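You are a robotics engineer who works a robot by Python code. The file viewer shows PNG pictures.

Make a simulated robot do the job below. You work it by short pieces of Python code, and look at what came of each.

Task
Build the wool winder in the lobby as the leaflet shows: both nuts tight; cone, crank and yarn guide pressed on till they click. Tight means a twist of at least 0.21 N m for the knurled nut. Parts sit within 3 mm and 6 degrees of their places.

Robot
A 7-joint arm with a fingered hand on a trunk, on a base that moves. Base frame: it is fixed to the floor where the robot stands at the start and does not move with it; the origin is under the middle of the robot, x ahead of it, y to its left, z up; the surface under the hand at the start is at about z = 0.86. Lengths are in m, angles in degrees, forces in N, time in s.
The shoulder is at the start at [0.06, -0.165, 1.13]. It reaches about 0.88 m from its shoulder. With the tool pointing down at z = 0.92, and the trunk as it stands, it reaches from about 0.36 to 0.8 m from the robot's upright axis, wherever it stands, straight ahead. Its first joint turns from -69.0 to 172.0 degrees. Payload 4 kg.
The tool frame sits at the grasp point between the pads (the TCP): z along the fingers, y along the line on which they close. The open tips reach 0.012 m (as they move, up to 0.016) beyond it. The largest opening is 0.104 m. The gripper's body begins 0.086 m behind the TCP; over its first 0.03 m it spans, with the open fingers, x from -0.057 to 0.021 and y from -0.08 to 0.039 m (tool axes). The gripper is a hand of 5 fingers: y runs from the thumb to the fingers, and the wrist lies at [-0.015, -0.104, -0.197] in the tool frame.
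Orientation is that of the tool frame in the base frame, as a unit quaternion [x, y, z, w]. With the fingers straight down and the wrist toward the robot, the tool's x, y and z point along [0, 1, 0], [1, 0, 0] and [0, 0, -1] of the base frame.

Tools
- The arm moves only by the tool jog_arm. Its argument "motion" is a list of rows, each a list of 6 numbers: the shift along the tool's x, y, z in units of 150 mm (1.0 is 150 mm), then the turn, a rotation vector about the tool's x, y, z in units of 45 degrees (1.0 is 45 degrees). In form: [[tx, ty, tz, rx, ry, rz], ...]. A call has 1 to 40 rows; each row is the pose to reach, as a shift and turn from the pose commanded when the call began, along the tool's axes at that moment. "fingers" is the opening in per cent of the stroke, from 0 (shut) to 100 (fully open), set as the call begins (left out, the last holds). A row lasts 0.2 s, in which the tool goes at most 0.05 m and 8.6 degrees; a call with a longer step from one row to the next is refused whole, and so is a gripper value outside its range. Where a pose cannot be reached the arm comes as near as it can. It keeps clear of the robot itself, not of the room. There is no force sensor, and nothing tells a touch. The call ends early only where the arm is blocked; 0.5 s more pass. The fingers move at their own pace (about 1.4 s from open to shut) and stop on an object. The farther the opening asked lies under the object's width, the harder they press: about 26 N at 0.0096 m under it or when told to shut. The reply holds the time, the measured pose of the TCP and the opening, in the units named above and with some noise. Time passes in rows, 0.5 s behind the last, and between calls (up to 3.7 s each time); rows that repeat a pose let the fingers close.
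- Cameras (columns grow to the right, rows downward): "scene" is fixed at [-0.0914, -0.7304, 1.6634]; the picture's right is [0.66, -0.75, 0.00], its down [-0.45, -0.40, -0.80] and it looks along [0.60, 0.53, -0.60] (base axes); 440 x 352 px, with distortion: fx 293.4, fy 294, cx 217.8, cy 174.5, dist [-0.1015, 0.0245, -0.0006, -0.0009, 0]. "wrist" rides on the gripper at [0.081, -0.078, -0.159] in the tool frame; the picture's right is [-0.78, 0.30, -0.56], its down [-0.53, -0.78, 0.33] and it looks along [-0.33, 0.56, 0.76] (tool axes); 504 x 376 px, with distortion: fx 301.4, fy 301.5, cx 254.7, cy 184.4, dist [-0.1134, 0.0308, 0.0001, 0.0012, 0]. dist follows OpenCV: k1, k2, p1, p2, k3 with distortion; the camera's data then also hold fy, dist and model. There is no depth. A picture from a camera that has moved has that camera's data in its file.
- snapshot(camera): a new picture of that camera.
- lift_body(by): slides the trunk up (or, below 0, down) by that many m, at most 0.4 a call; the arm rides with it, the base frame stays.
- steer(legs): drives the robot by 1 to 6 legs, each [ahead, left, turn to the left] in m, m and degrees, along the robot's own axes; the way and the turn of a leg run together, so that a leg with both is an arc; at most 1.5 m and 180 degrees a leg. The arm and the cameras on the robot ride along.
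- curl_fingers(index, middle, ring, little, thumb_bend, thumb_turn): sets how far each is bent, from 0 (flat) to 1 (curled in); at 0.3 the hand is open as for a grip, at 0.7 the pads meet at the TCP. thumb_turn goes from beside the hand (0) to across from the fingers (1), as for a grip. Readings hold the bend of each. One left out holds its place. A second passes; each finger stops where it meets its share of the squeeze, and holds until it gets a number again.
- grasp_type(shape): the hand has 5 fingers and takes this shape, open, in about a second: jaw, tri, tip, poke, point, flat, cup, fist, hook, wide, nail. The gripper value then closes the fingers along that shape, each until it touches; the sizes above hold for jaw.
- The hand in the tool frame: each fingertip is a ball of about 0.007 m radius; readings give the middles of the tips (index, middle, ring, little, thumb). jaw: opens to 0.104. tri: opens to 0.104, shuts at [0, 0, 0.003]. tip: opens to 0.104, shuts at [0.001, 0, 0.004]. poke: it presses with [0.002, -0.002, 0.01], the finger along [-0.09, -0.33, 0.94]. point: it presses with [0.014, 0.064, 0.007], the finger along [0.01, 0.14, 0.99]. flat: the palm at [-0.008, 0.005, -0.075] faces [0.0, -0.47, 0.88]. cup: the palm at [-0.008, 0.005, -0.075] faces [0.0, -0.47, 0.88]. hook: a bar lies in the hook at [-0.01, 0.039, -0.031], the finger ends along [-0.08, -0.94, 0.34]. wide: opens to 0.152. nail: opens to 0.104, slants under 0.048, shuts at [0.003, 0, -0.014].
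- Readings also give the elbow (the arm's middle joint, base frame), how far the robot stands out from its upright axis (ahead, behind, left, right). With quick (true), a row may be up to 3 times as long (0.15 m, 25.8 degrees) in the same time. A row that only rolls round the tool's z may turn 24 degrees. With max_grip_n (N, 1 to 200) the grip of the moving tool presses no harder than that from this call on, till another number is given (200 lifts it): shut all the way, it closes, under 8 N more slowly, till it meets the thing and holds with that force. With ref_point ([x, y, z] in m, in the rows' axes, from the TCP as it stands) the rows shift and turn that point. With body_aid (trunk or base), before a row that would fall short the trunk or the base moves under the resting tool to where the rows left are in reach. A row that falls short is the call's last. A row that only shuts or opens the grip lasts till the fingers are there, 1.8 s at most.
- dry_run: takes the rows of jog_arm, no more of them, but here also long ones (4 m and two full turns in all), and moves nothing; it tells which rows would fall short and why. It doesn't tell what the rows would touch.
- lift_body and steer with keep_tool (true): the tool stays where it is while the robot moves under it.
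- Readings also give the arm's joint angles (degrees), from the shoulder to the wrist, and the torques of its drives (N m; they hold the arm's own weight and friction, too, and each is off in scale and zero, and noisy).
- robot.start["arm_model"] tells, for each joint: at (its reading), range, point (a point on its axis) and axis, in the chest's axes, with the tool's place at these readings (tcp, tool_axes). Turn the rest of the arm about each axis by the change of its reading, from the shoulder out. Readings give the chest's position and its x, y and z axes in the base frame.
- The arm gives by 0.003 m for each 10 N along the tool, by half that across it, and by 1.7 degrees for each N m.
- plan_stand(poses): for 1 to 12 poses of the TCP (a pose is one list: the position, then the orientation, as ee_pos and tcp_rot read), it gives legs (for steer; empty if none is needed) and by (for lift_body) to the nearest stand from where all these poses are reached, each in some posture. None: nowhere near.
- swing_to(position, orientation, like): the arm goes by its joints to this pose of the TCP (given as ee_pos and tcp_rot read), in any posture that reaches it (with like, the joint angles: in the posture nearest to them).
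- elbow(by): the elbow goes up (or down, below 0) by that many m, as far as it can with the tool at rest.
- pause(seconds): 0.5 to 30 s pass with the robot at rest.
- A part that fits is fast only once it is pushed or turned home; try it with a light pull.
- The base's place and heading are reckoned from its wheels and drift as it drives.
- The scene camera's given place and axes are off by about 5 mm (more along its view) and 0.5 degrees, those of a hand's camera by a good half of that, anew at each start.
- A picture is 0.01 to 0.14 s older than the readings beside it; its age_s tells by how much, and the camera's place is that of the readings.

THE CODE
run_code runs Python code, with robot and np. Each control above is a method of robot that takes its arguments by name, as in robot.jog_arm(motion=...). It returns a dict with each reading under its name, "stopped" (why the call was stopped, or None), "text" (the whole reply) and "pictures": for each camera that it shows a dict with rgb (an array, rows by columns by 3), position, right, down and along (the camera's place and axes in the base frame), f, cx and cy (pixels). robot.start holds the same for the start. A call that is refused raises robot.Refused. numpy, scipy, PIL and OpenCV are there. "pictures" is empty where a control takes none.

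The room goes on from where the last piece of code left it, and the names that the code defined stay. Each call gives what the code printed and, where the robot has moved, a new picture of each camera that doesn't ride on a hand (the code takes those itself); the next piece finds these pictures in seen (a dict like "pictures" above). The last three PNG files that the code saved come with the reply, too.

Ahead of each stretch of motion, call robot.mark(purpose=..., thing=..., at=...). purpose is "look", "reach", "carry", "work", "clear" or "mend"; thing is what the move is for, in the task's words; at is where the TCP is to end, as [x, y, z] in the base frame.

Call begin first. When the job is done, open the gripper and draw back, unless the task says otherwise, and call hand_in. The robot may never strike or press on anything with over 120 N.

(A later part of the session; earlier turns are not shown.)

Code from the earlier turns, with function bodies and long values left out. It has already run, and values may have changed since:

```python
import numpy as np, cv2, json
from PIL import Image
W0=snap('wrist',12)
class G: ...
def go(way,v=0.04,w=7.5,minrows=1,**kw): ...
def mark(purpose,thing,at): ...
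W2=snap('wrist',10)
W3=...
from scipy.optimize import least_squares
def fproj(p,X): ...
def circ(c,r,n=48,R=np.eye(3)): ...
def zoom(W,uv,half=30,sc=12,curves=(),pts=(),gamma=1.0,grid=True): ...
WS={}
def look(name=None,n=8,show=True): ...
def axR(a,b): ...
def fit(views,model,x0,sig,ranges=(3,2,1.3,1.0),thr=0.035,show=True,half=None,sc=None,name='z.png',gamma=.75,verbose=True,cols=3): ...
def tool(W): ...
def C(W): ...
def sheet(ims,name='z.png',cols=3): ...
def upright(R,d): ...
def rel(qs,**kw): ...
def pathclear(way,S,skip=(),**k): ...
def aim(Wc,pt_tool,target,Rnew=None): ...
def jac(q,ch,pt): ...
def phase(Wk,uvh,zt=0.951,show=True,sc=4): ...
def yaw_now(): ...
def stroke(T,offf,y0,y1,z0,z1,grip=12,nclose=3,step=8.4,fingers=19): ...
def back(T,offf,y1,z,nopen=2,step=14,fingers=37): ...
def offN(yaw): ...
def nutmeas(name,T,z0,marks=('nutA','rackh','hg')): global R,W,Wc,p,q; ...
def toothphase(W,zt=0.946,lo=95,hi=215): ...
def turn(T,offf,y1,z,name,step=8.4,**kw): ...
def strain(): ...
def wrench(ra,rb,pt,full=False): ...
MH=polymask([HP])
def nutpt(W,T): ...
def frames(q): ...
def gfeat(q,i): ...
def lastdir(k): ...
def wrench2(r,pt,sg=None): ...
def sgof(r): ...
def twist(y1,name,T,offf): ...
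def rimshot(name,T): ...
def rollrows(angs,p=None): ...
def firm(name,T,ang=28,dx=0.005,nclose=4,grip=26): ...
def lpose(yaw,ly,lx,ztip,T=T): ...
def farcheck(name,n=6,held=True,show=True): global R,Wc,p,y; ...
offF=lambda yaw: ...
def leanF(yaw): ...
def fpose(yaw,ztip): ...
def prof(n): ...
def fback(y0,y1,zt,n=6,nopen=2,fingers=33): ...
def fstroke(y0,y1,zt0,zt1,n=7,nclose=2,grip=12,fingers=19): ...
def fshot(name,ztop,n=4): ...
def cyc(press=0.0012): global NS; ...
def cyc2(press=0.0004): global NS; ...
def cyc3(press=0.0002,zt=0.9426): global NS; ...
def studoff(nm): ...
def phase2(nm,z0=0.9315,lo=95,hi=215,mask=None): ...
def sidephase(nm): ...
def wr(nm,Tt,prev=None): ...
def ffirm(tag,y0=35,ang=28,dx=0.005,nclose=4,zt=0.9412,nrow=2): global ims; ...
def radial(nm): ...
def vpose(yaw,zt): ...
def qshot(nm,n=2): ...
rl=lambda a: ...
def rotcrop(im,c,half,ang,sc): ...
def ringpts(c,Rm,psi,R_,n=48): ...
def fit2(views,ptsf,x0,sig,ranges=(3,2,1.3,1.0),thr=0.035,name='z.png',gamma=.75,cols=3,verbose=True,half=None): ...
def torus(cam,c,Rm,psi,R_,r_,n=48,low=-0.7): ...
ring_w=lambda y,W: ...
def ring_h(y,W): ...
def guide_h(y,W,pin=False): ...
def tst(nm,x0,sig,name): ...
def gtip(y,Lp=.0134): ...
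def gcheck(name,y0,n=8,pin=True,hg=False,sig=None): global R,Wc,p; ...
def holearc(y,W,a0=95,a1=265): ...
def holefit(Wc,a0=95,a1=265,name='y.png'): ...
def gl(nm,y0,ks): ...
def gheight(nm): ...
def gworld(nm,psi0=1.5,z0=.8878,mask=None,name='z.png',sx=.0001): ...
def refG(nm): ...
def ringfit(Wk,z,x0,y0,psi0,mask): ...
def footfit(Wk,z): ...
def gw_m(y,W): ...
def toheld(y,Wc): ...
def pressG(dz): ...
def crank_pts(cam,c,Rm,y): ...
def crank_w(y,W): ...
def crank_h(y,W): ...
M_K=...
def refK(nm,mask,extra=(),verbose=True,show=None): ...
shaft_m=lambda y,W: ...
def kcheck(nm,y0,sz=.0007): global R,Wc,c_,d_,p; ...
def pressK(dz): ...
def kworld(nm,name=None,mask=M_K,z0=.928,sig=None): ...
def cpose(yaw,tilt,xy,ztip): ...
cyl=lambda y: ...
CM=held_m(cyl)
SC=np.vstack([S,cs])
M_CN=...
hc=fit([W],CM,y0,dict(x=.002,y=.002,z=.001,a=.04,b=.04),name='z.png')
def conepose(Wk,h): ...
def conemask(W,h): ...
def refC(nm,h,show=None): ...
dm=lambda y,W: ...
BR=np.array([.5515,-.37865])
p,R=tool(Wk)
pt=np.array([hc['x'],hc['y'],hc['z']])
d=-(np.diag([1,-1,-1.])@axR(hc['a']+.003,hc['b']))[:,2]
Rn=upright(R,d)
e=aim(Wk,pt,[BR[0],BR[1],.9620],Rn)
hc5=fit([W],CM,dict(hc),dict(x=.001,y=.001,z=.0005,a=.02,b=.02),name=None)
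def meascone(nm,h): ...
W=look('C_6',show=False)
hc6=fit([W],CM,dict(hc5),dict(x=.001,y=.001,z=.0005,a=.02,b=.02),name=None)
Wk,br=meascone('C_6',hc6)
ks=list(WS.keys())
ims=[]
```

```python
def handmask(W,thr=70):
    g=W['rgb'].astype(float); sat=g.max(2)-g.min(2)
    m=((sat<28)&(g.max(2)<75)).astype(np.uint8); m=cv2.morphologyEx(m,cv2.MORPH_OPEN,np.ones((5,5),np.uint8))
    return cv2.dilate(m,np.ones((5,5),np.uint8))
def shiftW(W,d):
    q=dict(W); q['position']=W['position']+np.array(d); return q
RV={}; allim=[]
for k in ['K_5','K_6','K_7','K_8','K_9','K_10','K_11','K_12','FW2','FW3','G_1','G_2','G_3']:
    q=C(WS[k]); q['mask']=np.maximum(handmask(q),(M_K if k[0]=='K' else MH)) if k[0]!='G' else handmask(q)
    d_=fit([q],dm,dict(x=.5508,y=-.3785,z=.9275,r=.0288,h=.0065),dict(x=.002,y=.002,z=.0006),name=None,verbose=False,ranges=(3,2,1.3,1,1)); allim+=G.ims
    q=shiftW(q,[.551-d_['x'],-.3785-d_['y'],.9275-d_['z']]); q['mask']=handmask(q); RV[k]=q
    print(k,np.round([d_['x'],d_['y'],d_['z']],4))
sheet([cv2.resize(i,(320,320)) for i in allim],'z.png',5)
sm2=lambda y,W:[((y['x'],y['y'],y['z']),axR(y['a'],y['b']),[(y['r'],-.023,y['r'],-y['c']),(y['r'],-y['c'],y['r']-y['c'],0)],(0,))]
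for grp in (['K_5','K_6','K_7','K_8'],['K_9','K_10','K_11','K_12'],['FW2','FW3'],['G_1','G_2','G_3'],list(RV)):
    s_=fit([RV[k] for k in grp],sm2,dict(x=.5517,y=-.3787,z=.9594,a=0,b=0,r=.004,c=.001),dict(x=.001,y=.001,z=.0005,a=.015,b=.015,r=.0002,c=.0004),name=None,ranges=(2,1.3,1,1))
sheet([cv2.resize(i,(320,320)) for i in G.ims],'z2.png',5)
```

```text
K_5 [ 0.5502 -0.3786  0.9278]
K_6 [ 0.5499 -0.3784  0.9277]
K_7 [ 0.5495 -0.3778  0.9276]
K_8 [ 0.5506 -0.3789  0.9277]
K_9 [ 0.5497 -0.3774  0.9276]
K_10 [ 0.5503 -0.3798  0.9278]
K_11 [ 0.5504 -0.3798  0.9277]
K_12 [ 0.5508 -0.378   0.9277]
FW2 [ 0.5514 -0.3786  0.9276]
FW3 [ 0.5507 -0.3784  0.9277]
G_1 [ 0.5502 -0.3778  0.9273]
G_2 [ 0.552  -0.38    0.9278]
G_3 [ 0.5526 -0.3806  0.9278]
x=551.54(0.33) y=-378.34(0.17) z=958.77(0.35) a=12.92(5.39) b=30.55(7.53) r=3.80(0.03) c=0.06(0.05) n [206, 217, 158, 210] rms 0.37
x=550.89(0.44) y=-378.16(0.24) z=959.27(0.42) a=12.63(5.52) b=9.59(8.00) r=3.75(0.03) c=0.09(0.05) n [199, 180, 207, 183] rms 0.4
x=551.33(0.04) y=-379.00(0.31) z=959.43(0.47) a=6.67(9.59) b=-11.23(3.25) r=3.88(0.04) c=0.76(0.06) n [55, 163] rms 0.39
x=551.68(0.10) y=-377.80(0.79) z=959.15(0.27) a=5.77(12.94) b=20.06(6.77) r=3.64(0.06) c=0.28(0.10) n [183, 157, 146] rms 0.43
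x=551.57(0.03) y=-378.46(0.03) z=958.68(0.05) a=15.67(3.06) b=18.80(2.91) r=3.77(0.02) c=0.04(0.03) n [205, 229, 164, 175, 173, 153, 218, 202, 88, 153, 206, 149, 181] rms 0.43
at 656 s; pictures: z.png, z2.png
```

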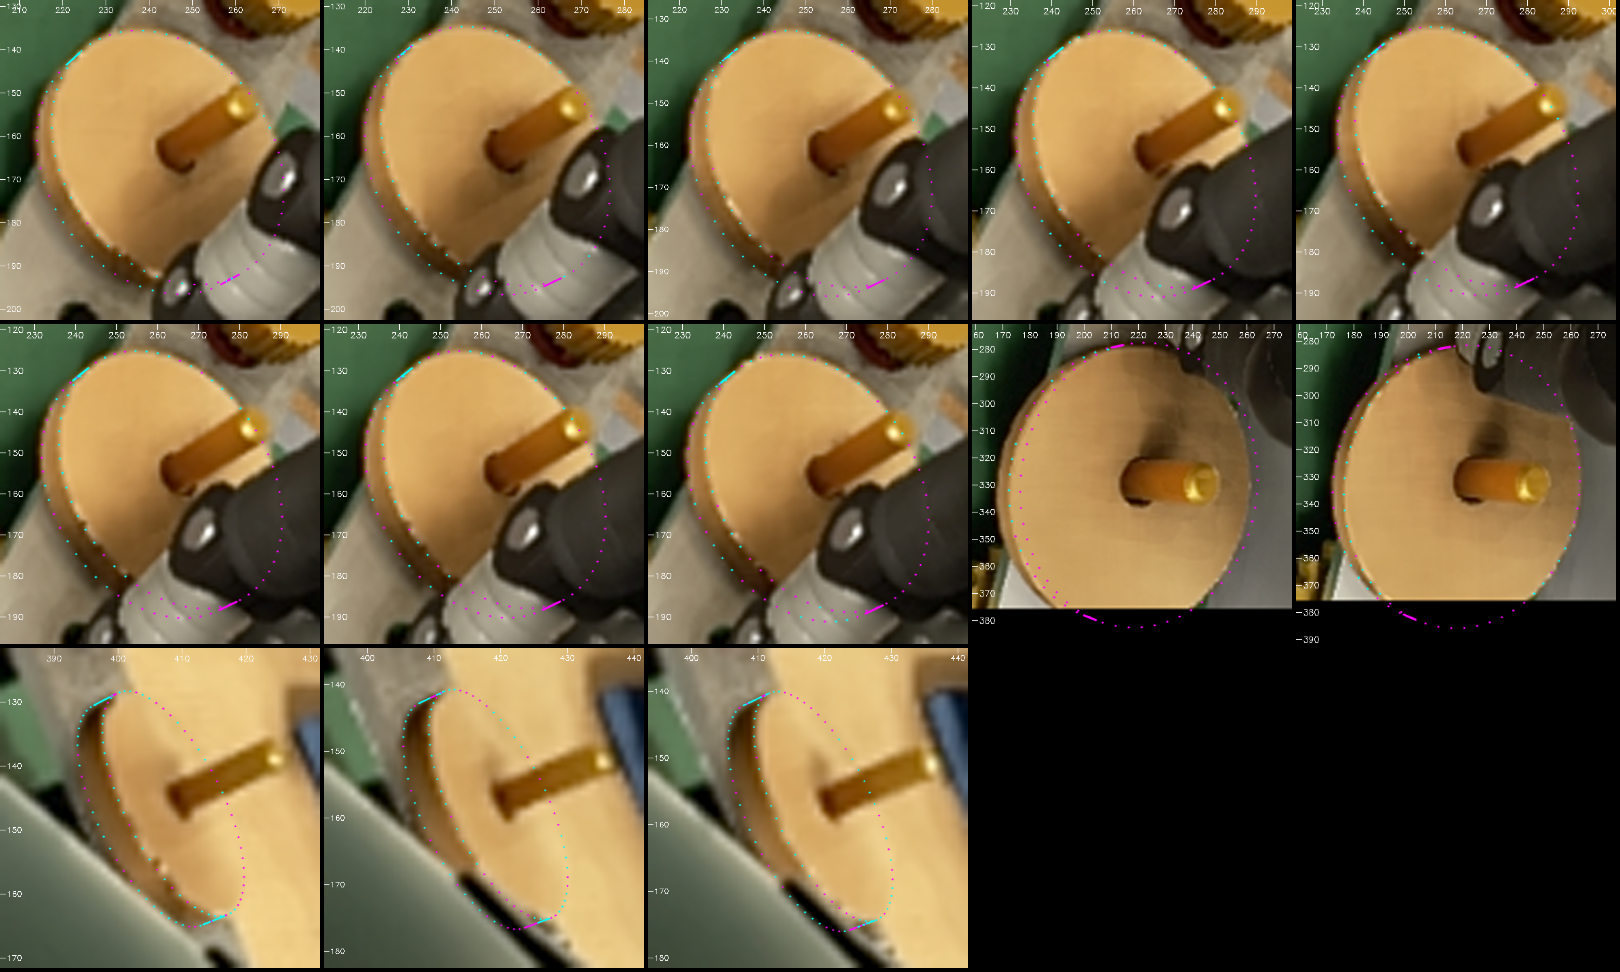

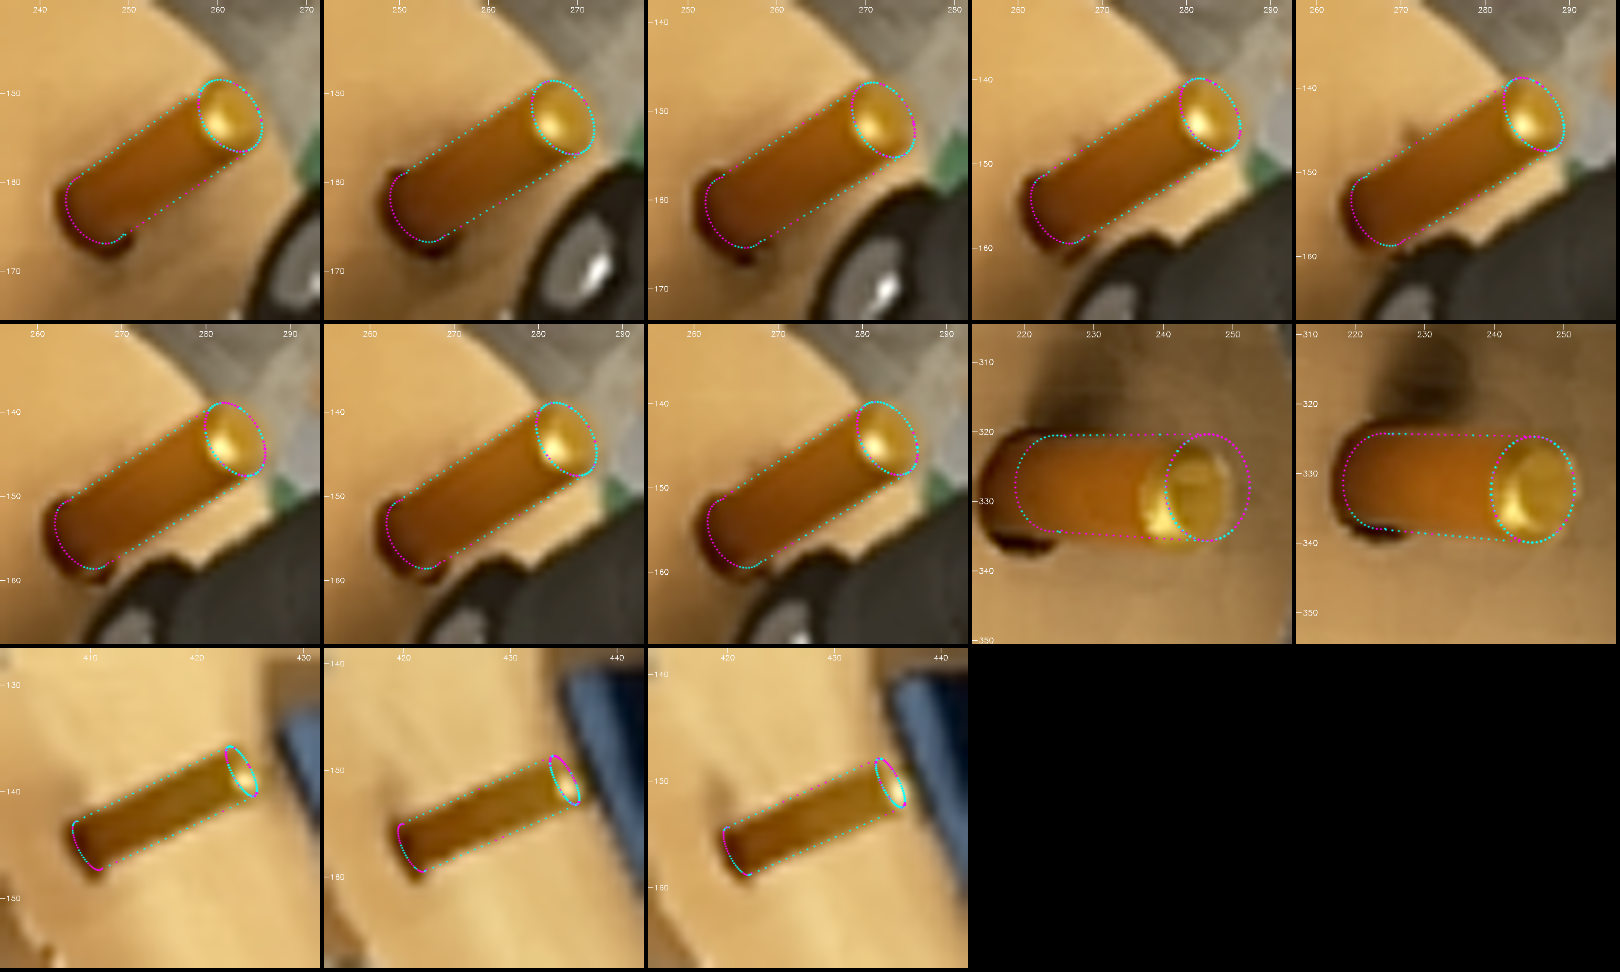

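```python
mark('mend','cone',G.p+[-.0011,.0009,.0035])
rel([(-.3,.3,3.5),(-1.1,.9,3.8),(-1.1,.9,3.3)])
W=look('C_7',show=False); W['mask']=M_CN
hc7=fit([W],CM,dict(hc5),dict(x=.001,y=.001,z=.0005,a=.02,b=.02),name=None); ims=G.ims[:]
Wk,br=meascone('C_7',hc7); sheet(ims+G.ims,'z.png',2)
wrench2(G.last,pt)
```

```text
t 656.6 stop None pos [ 0.5497 -0.3793  1.0156] err mm [-1.   0.7  3.2] rot [-0.3 -0.3  0. ] gap 0.0264 q [90.8, 81.6, -98.3, 104.5, 67.9, -45.2, 31.4]
tool [ 0.5491 -0.3789  1.0158] off mm [-1.61  1.14  3.45] rot [-0.27 -0.2   0.04]
x=0.87(0.13) y=-2.89(0.14) z=55.96(0.42) a=62.84(3.82) b=8.57(2.79) n [109] rms 0.34
refine d [ 0.91 -0.26  0.78 -0.02  0.02  0.01] sd [0.32 0.31 0.22] {'p0': (16, 0.44, 0.31), 'p1': (7, 0.33, 0.07), 'p2': (8, -0.08, 0.09), 's0': (6, -0.09, 0.2), 's1': (18, 0.04, 0.21), 's3': (18, -0.16, 0.12), 'disc': (21, -0.32, 0.59), 'nutF': (19, 0.4, 0.32)}
x=551.06(0.08) y=-378.11(0.08) n [96] rms 0.38
bottom [ 0.5512 -0.3782  0.9606] axis [-0.0118  0.0059  0.9999] rel brass mm [-0.5674  0.1413] over disc 26.593775376651084
F [ 0.7 -0.4  4.2] Mz -0.105 sd [0.72 0.35 0.84 0.07] res [-0.12 -0.15  0.07 -0.09  0.02 -0.01 -0.  ]
at 657 s; pictures: scene, z.png
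```

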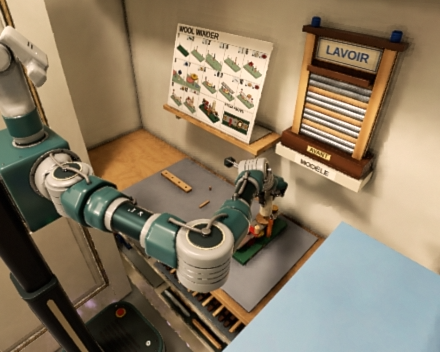

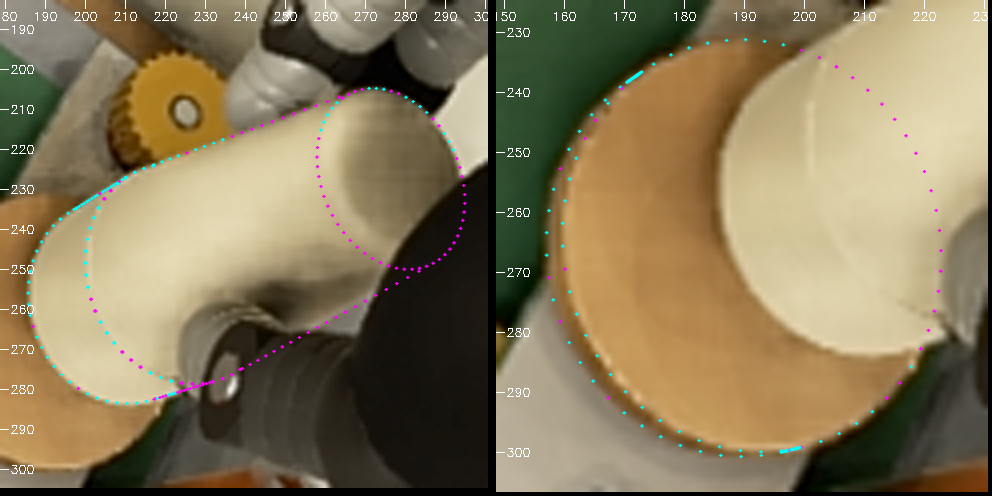

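```python
rel([(0.1,.1,1.8),(0.2,.2,3.2)])
def cstate(nm,h0):
    W=look(nm,show=False); W['mask']=M_CN
    h=fit([W],CM,dict(h0),dict(x=.001,y=.001,z=.0005,a=.02,b=.02),name=None); ims=G.ims[:]
    Wk,br=meascone(nm,h); sheet(ims+G.ims,'z.png',2)
    c,a=conepose(Wk,h); ray=c-Wk['position']; c2_=c+ray/ray[2]*(-.0014)
    print('corrected rel brass',((c2_[:2]-(br+[-.00013,.00024]))*1e3).round(2),'over tip',((c2_[2]-.959)*1e3).round(2))
    wrench2(G.last,pt); return h,Wk
hc8,Wk=cstate('C_8',hc5)
```

```text
t 657.2 stop None pos [ 0.5493 -0.3796  1.016 ] err mm [-1.6  0.2  0.4] rot [-0.2 -0.   0. ] gap 0.0262 q [90.9, 81.6, -98.1, 104.5, 68.2, -45.6, 31.2]
tool [ 0.5488 -0.3791  1.016 ] off mm [-2.07  0.76  0.39] rot [-0.28  0.04  0.01]
x=0.95(0.13) y=-2.63(0.16) z=56.17(0.44) a=51.47(3.76) b=13.36(2.79) n [99] rms 0.32
refine d [ 0.77 -0.34  1.02 -0.03  0.04  0.01] sd [0.31 0.31 0.23] {'p0': (16, 0.26, 0.36), 'p1': (8, 0.22, 0.05), 'p2': (8, -0.17, 0.12), 's0': (6, -0.13, 0.15), 's1': (18, -0.03, 0.2), 's3': (16, -0.21, 0.08), 'disc': (18, -0.23, 0.48), 'nutF': (19, 0.29, 0.34)}
x=551.21(0.08) y=-378.05(0.08) n [81] rms 0.33
bottom [ 0.5508 -0.3784  0.9608] axis [-0.0188  0.0108  0.9998] rel brass mm [-1.1253 -0.1316] over disc 26.76568774113408
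corrected rel brass [-0.39 -0.88] over tip 0.37
F [ 1.4 -0.  -0.3] Mz -0.028 sd [0.72 0.35 0.84 0.07] res [ 0.16  0.7  -0.17  0.18 -0.02  0.04  0.  ]
at 657 s; pictures: scene, z.png
```

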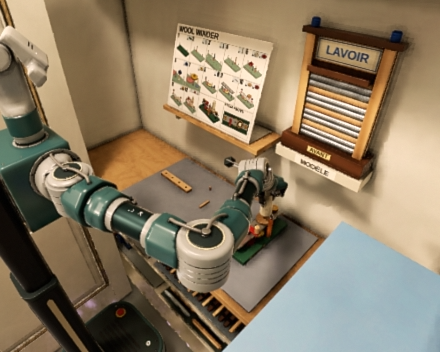

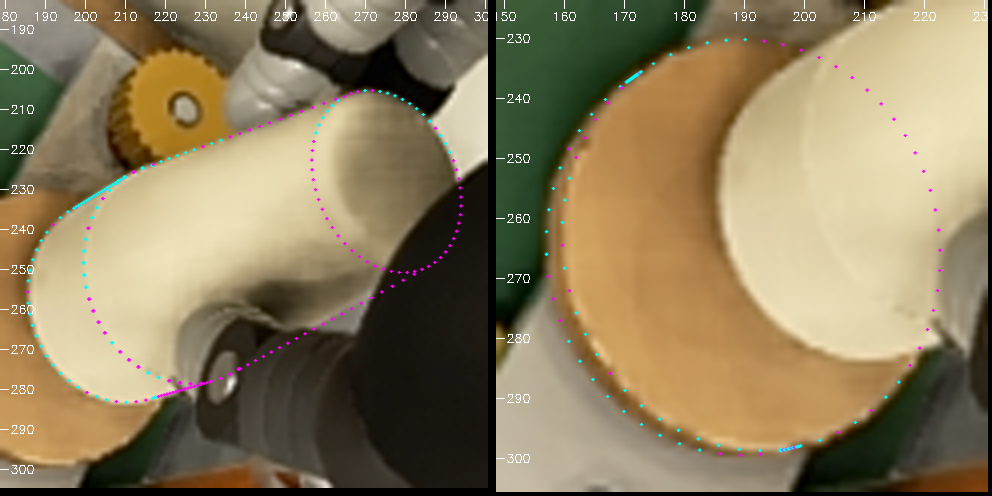

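```python
rel([(0.2,.1,1.6),(0.7,.8,2.0)])
hc9,Wk=cstate('C_9',hc8)
```

```text
t 657.8 stop None pos [ 0.5502 -0.3803  1.0197] err mm [-1.4 -1.3  2.1] rot [-0.1 -0.   0. ] gap 0.0256 q [91.0, 81.6, -97.9, 104.4, 68.5, -46.0, 31.0]
tool [ 0.5505 -0.3792  1.0199] off mm [-1.1  -0.19  2.31] rot [-0.3   0.04  0.  ]
x=0.96(0.13) y=-2.76(0.16) z=56.10(0.44) a=52.08(3.65) b=14.94(2.81) n [107] rms 0.29
refine d [ 0.   -0.2  -0.17  0.01  0.07  0.02] sd [0.31 0.31 0.22] {'p0': (10, 0.61, 0.37), 'p1': (8, 0.25, 0.07), 'p2': (7, -0.02, 0.09), 's0': (6, -0.05, 0.17), 's1': (20, -0.06, 0.2), 's3': (14, -0.13, 0.11), 'disc': (26, -0.19, 0.45), 'nutF': (16, 0.46, 0.23)}
x=551.24(0.08) y=-378.21(0.08) n [87] rms 0.31
bottom [ 0.5514 -0.3783  0.9634] axis [-0.0175  0.012   0.9998] rel brass mm [-0.5254  0.1498] over disc 29.445049655860032
corrected rel brass [ 0.21 -0.6 ] over tip 3.05
F [ 0.3 -0.1 -0.7] Mz -0.043 sd [0.71 0.35 0.84 0.07] res [ 0.15 -0.42  0.04 -0.35  0.08 -0.01 -0.01]
at 658 s; pictures: scene, z.png
```

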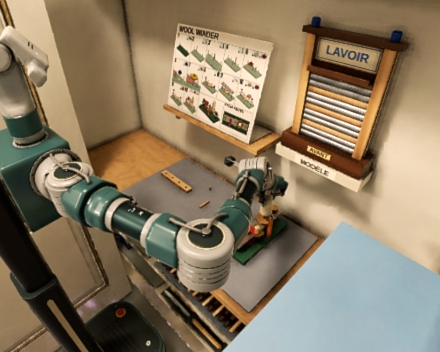

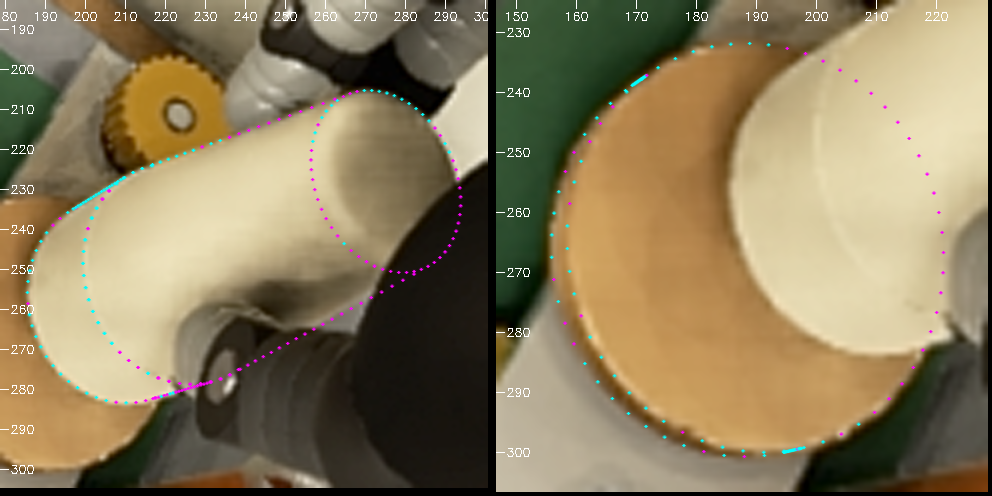

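```python
def cmove(Wk,h,dmm,up=True):
    p,R=tool(Wk); pt_=np.array([h['x'],h['y'],h['z']]); d=-(np.diag([1,-1,-1.])@axR(h['a'],h['b']))[:,2]
    Rn=upright(R,d) if up else R
    return aim(Wk,pt_,p+R@pt_+np.array(dmm)*1e-3,Rn)
e=cmove(Wk,hc9,(-.3,.8,-2.2)); print((e[0]-G.p)*1e3)
mark('carry','cone',[0.552,-0.380,0.991])
go([e],v=.003,minrows=2)
hc10,Wk=cstate('C_10',hc9)
```

```text
[ 0.6828  0.1241 -2.2068]
t 658.7 stop None pos [ 0.5506 -0.3789  1.0173] err mm [-1.7  0.   1.9] rot [-0.4  0.  -0. ] gap 0.0256 q [90.9, 81.0, -97.8, 103.4, 70.3, -46.6, 29.9]
tool [ 0.5502 -0.3788  1.0171] off mm [-2.06  0.16  1.7 ] rot [-0.41  0.22  0.03]
x=0.96(0.13) y=-2.90(0.14) z=55.95(0.43) a=52.69(3.83) b=16.93(3.25) n [107] rms 0.3
refine d [ 0.67 -0.39  0.27 -0.03  0.04  0.07] sd [0.31 0.3  0.2 ] {'p0': (16, 0.15, 0.34), 'p1': (6, 0.59, 0.06), 'p2': (8, -0.06, 0.09), 's0': (6, 0.06, 0.15), 's1': (17, -0.04, 0.14), 's2': (5, 0.03, 0.49), 's3': (16, -0.13, 0.1), 'disc': (25, -0.18, 0.3), 'nutF': (15, 0.17, 0.35)}
x=551.62(0.09) y=-377.92(0.09) n [81] rms 0.4
bottom [ 0.5507 -0.3774  0.9613] axis [0.0031 0.0047 1.    ] rel brass mm [-1.6113  0.6691] over disc 27.319081356491083
corrected rel brass [-0.91 -0.06] over tip 0.92
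F [-0.8 -0.3  0.7] Mz 0.059 sd [0.69 0.35 0.83 0.07] res [ 0.02  0.83 -0.16  0.53 -0.11  0.04  0.02]
at 659 s; pictures: scene, z.png
```

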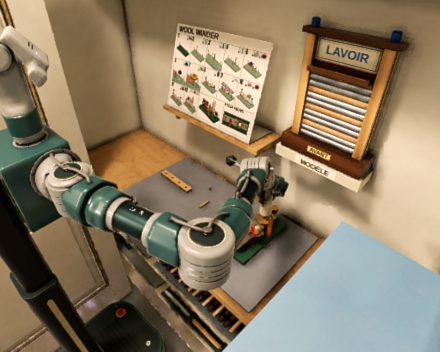

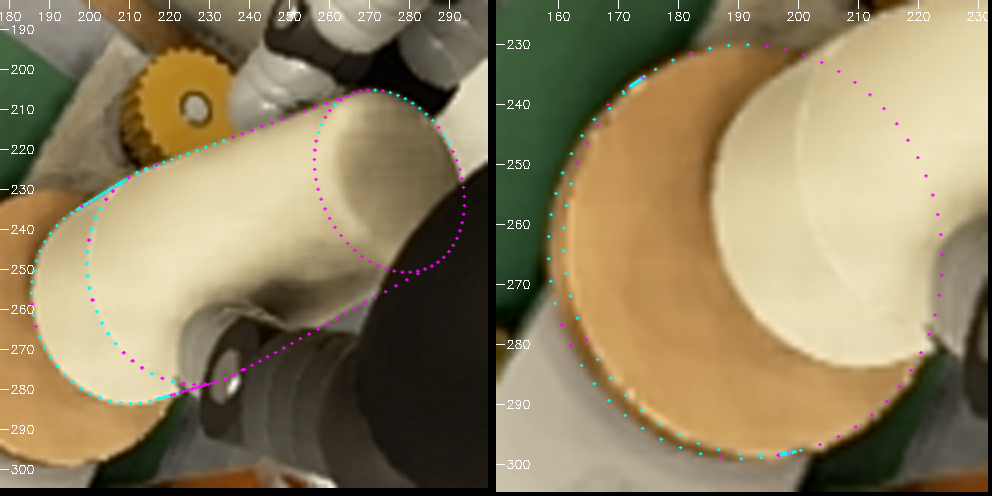

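```python
def ortho(W,c,z,half,res=.0002):
    g=np.arange(-half,half,res); X,Yy=np.meshgrid(c[0]+g,c[1]+g,indexing='ij')
    uv=fproj(W,np.c_[X.ravel(),Yy.ravel(),np.full(X.size,z)]).reshape(*X.shape,2).astype(np.float32)
    im=cv2.remap(W['rgb'].astype(np.float32),uv[...,0],uv[...,1],cv2.INTER_CUBIC)
    m=cv2.remap(W['mk'].astype(np.float32),uv[...,0],uv[...,1],cv2.INTER_LINEAR,borderValue=1)
    return im,m<.01
from scipy import ndimage as ndi
def reg(A,B,res=.0002):
    (a,ma),(b,mb)=A,B; m=ndi.binary_erosion(ma&mb,iterations=8)
    f=lambda i:ndi.gaussian_filter(i,(2.5,2.5,0))-ndi.gaussian_filter(i,(14,14,0))
    a=f(a);b=f(b)
    so=least_squares(lambda s:(ndi.shift(b,(-s[0],-s[1],0),order=1)-a*s[2])[m].ravel()[::3],[0.3,0.3,1],diff_step=None,x_scale=[1,1,.1],loss='soft_l1',f_scale=3)
    return (so.x[:2]*res*1e3).round(2)
HS={'C_4':hc,'C_5':hc5,'C_6':hc6,'C_7':hc7,'C_8':hc8,'C_9':hc9,'C_10':hc10}
OV={}
for k,h in HS.items():
    q=C(WS[k]); q['mk']=cv2.dilate(conemask(q,h),np.ones((7,7),np.uint8)); OV[k]=q
feat={'disc':((.551,-.3785),.932,.034),'black':((.5072,-.3759),.927,.009),'nutF':((.6053,-.3817),.9458,.014),'ring':((.5268,-.4172),.985,.012)}
for k in OV:
    o={n:reg(ortho(OV['C_5'],*f),ortho(OV[k],*f)) for n,f in feat.items()}
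    print(k,o,'disc-mean',(o['disc']-(o['black']+o['nutF'])/2).round(2))
```

```text
C_4 {'disc': array([-1.32,  0.7 ]), 'black': array([-1.31,  0.68]), 'nutF': array([-1.58,  0.4 ]), 'ring': array([-1.31, -0.12])} disc-mean [0.12 0.16]
C_5 {'disc': array([0., 0.]), 'black': array([0., 0.]), 'nutF': array([0., 0.]), 'ring': array([-0.,  0.])} disc-mean [0. 0.]
C_6 {'disc': array([ 1.18, -0.06]), 'black': array([ 1.04, -0.29]), 'nutF': array([ 0.99, -0.47]), 'ring': array([0.49, 0.04])} disc-mean [0.16 0.32]
C_7 {'disc': array([-0.86,  0.13]), 'black': array([-1.16, -0.03]), 'nutF': array([-1.06, -0.14]), 'ring': array([-0.12, -0.26])} disc-mean [0.25 0.22]
C_8 {'disc': array([-0.63,  0.36]), 'black': array([-0.93,  0.21]), 'nutF': array([-1.07,  0.03]), 'ring': array([-0.32, -0.1 ])} disc-mean [0.37 0.24]
C_9 {'disc': array([ 0.55, -0.23]), 'black': array([ 0.18, -0.53]), 'nutF': array([ 0.8 , -0.71]), 'ring': array([ 0.17, -0.71])} disc-mean [0.06 0.39]
C_10 {'disc': array([-0.11,  0.05]), 'black': array([-0.42, -0.17]), 'nutF': array([ 0.05, -0.38]), 'ring': array([-0.2, -0.5])} disc-mean [0.08 0.32]
at 659 s; pictures: none, as the robot has not moved
```

```python
P10=(G.p.copy(),G.R.copy())
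e=(G.p+[.011,-.010,.020],G.R)
yb2=np.array([hc10['x'],hc10['y'],hc10['z']+.0014])
pathclear([(G.p+[.001,-.001,.005],G.R),e],SC,skip=('brass',))
mark('look','brass shaft tip under the cone',e[0])
go([(G.p+[.001,-.001,.005],G.R),e],v=.01)
W=look('C_11',n=16,show=False); q=C(W)
im=zoom(q,fproj(q,np.array([[.5516,-.3785,.95]]))[0],35,14,curves=[circ([.5516,-.3785,.9590],.004,32)])
Image.fromarray(im).save('z.png')
```

```text
[(14.3, 'shelf2'), (15.5, 'guidering'), (19.9, 'guide'), (27.5, 'nutF'), (28.1, 'disc'), (35.6, 'br3'), (39.2, 'studF')]
t 659.9 stop None pos [ 0.5624 -0.3904  1.0375] err mm [-0.9 -1.5  2.1] rot [-0.3  0.1 -0. ] gap 0.0262 q [92.3, 79.9, -96.0, 100.2, 74.0, -48.6, 25.8]
tool [ 0.5626 -0.389   1.0375] off mm [-0.69 -0.07  2.08] rot [-0.3   0.07  0.14]
at 660 s; pictures: scene, z.png
```

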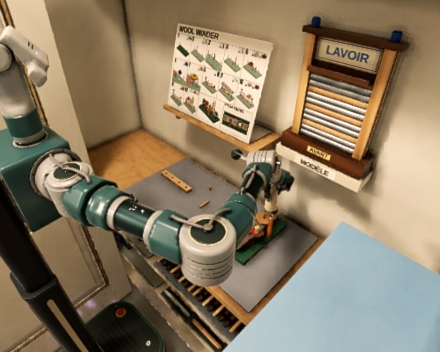

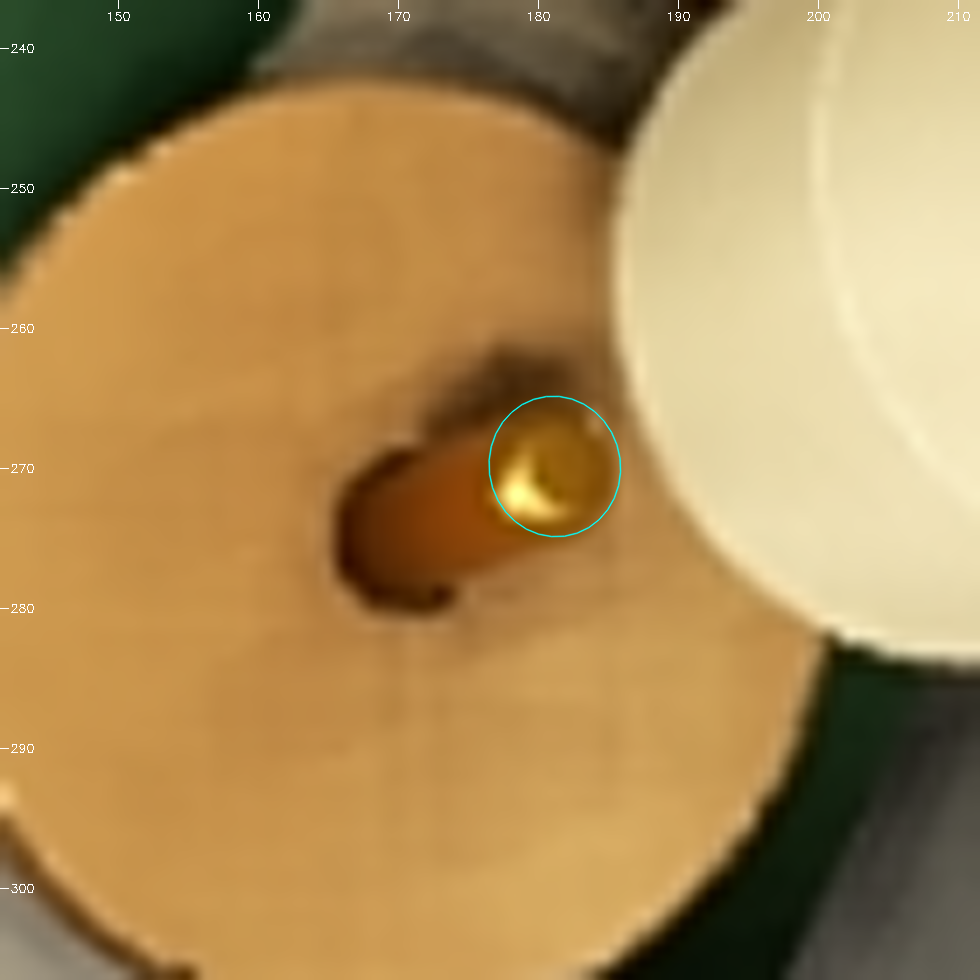

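```python
W=WS['C_11']; W['mask']=M_CN
hc11=fit([W],CM,dict(hc10),dict(x=.001,y=.001,z=.0005,a=.02,b=.02),name=None); ims=G.ims[:]
Wk11,br=meascone('C_11',hc11); ims+=G.ims
q=dict(Wk11); q['mask']=conemask(q,hc11)
s11=fit([q],sm2,dict(x=.5517,y=-.3784,z=.9594,a=0,b=0,r=.0039,c=.001),dict(x=.001,y=.001,a=.015,b=.015,r=.0001),name=None,ranges=(2,1.3,1,1),thr=.02); ims+=G.ims
print('brass-disc',(np.array([s11['x'],s11['y']])-(br-[.0007,-.0002]))*1e3)
im=zoom(q,fproj(q,np.array([[.5516,-.3785,.95]]))[0],14,20)
ch=[cv2.cvtColor(cv2.normalize(im[...,i],None,0,255,cv2.NORM_MINMAX),cv2.COLOR_GRAY2RGB) for i in (1,2)]
sheet(ims+[im]+ch,'z.png',3)
```

```text
x=1.22(0.13) y=-3.10(0.15) z=55.82(0.43) a=57.00(3.73) b=10.73(3.05) n [111] rms 0.31
refine d [ 0.43  0.09  0.2   0.03  0.03 -0.02] sd [0.33 0.32 0.23] {'p0': (13, 0.99, 0.58), 'p1': (7, 0.48, 0.04), 'p2': (9, -0.02, 0.07), 's0': (5, -0.0, 0.16), 's1': (15, -0.03, 0.17), 's3': (11, -0.11, 0.1), 'disc': (23, -0.06, 0.37), 'nutF': (11, 0.41, 0.4)}
x=551.38(0.08) y=-378.00(0.09) n [89] rms 0.38
bottom [ 0.5627 -0.3868  0.9817] axis [ 0.0047 -0.0044  1.    ] rel brass mm [10.594  -8.5774] over disc 47.700540736126065
x=551.80(0.10) y=-378.59(0.09) a=17.50(9.35) b=2.26(8.23) r=3.89(0.05) n [112] rms 0.45
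brass-disc [ 0.4226 -0.5878]
at 660 s; pictures: z.png
```

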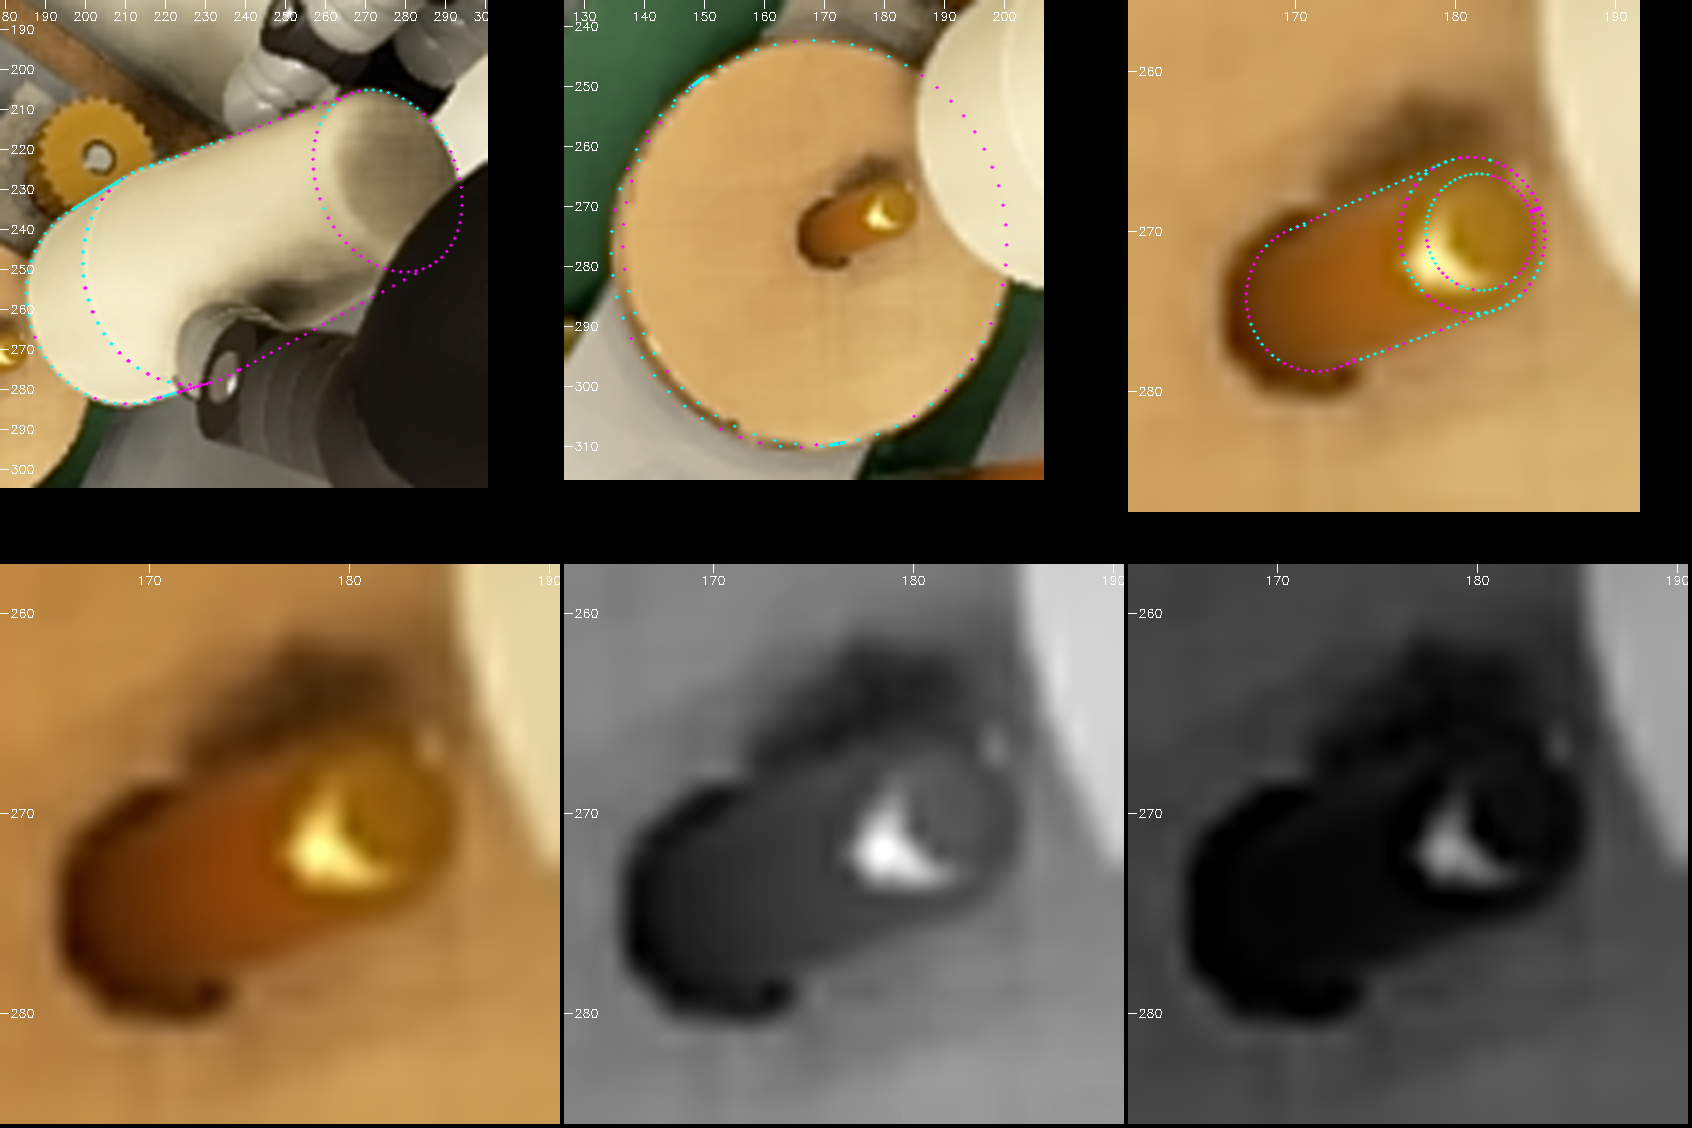

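```python
print(list(WS.keys())[:80])
import os; print([f for f in os.listdir('.') if f.endswith('png')])
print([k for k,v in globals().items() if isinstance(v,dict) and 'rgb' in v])
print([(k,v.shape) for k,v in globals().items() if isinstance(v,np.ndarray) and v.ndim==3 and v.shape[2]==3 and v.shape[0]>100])
```

```text
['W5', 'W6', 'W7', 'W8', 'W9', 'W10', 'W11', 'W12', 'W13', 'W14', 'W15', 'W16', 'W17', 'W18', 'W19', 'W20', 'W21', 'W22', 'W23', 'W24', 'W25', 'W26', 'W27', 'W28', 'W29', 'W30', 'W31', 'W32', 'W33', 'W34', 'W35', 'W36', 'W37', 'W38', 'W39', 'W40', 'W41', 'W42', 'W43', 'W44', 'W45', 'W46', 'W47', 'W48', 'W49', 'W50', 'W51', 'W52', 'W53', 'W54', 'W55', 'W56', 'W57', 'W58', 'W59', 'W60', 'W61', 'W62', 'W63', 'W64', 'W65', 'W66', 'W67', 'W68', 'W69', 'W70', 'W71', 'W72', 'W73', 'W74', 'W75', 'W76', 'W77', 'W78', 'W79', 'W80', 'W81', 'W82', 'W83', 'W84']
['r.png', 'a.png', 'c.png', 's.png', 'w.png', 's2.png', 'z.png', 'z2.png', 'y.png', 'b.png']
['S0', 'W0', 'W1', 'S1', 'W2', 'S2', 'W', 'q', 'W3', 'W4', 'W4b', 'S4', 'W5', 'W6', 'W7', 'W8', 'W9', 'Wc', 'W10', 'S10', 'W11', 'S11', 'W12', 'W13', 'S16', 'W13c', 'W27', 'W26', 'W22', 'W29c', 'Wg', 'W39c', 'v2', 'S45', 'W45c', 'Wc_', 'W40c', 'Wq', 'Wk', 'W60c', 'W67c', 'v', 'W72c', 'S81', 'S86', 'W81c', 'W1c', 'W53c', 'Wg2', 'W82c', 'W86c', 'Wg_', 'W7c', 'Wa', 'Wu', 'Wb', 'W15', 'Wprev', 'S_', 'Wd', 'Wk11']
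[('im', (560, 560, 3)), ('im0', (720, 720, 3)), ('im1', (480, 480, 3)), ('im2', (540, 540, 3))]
at 660 s; pictures: none, as the robot has not moved
```

```python
sheet([cv2.resize(globals()[k]['rgb'],None,fx=1.3,fy=1.3,interpolation=cv2.INTER_CUBIC) for k in ['W0','W1','W2','W3','W4','W4b']],'z.png',3)
```

```text
at 660 s; pictures: z.png
```

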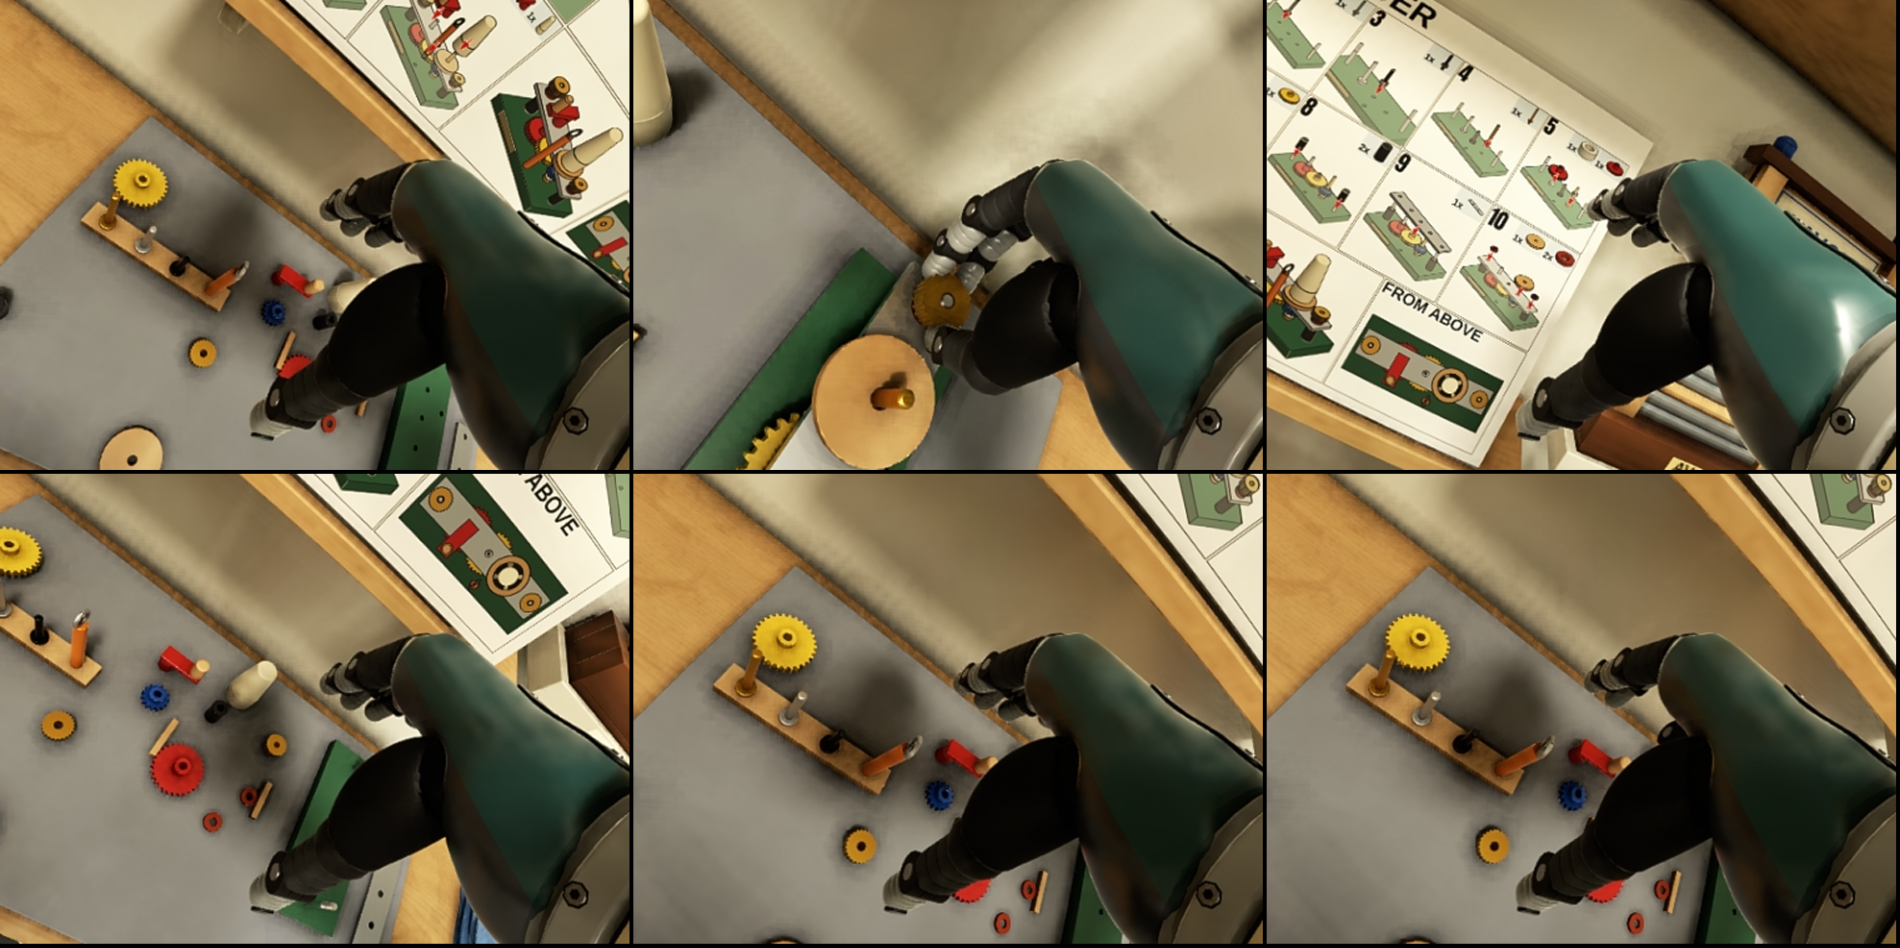

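```python
sheet([zoom(W0,(355,45),48,8,grid=False),zoom(W0,(448,118),60,6,grid=False),zoom(W2,(25,245),50,7,grid=False),zoom(W3,(398,78),32,11,grid=False)],'z.png',2)
```

```text
at 660 s; pictures: z.png
```

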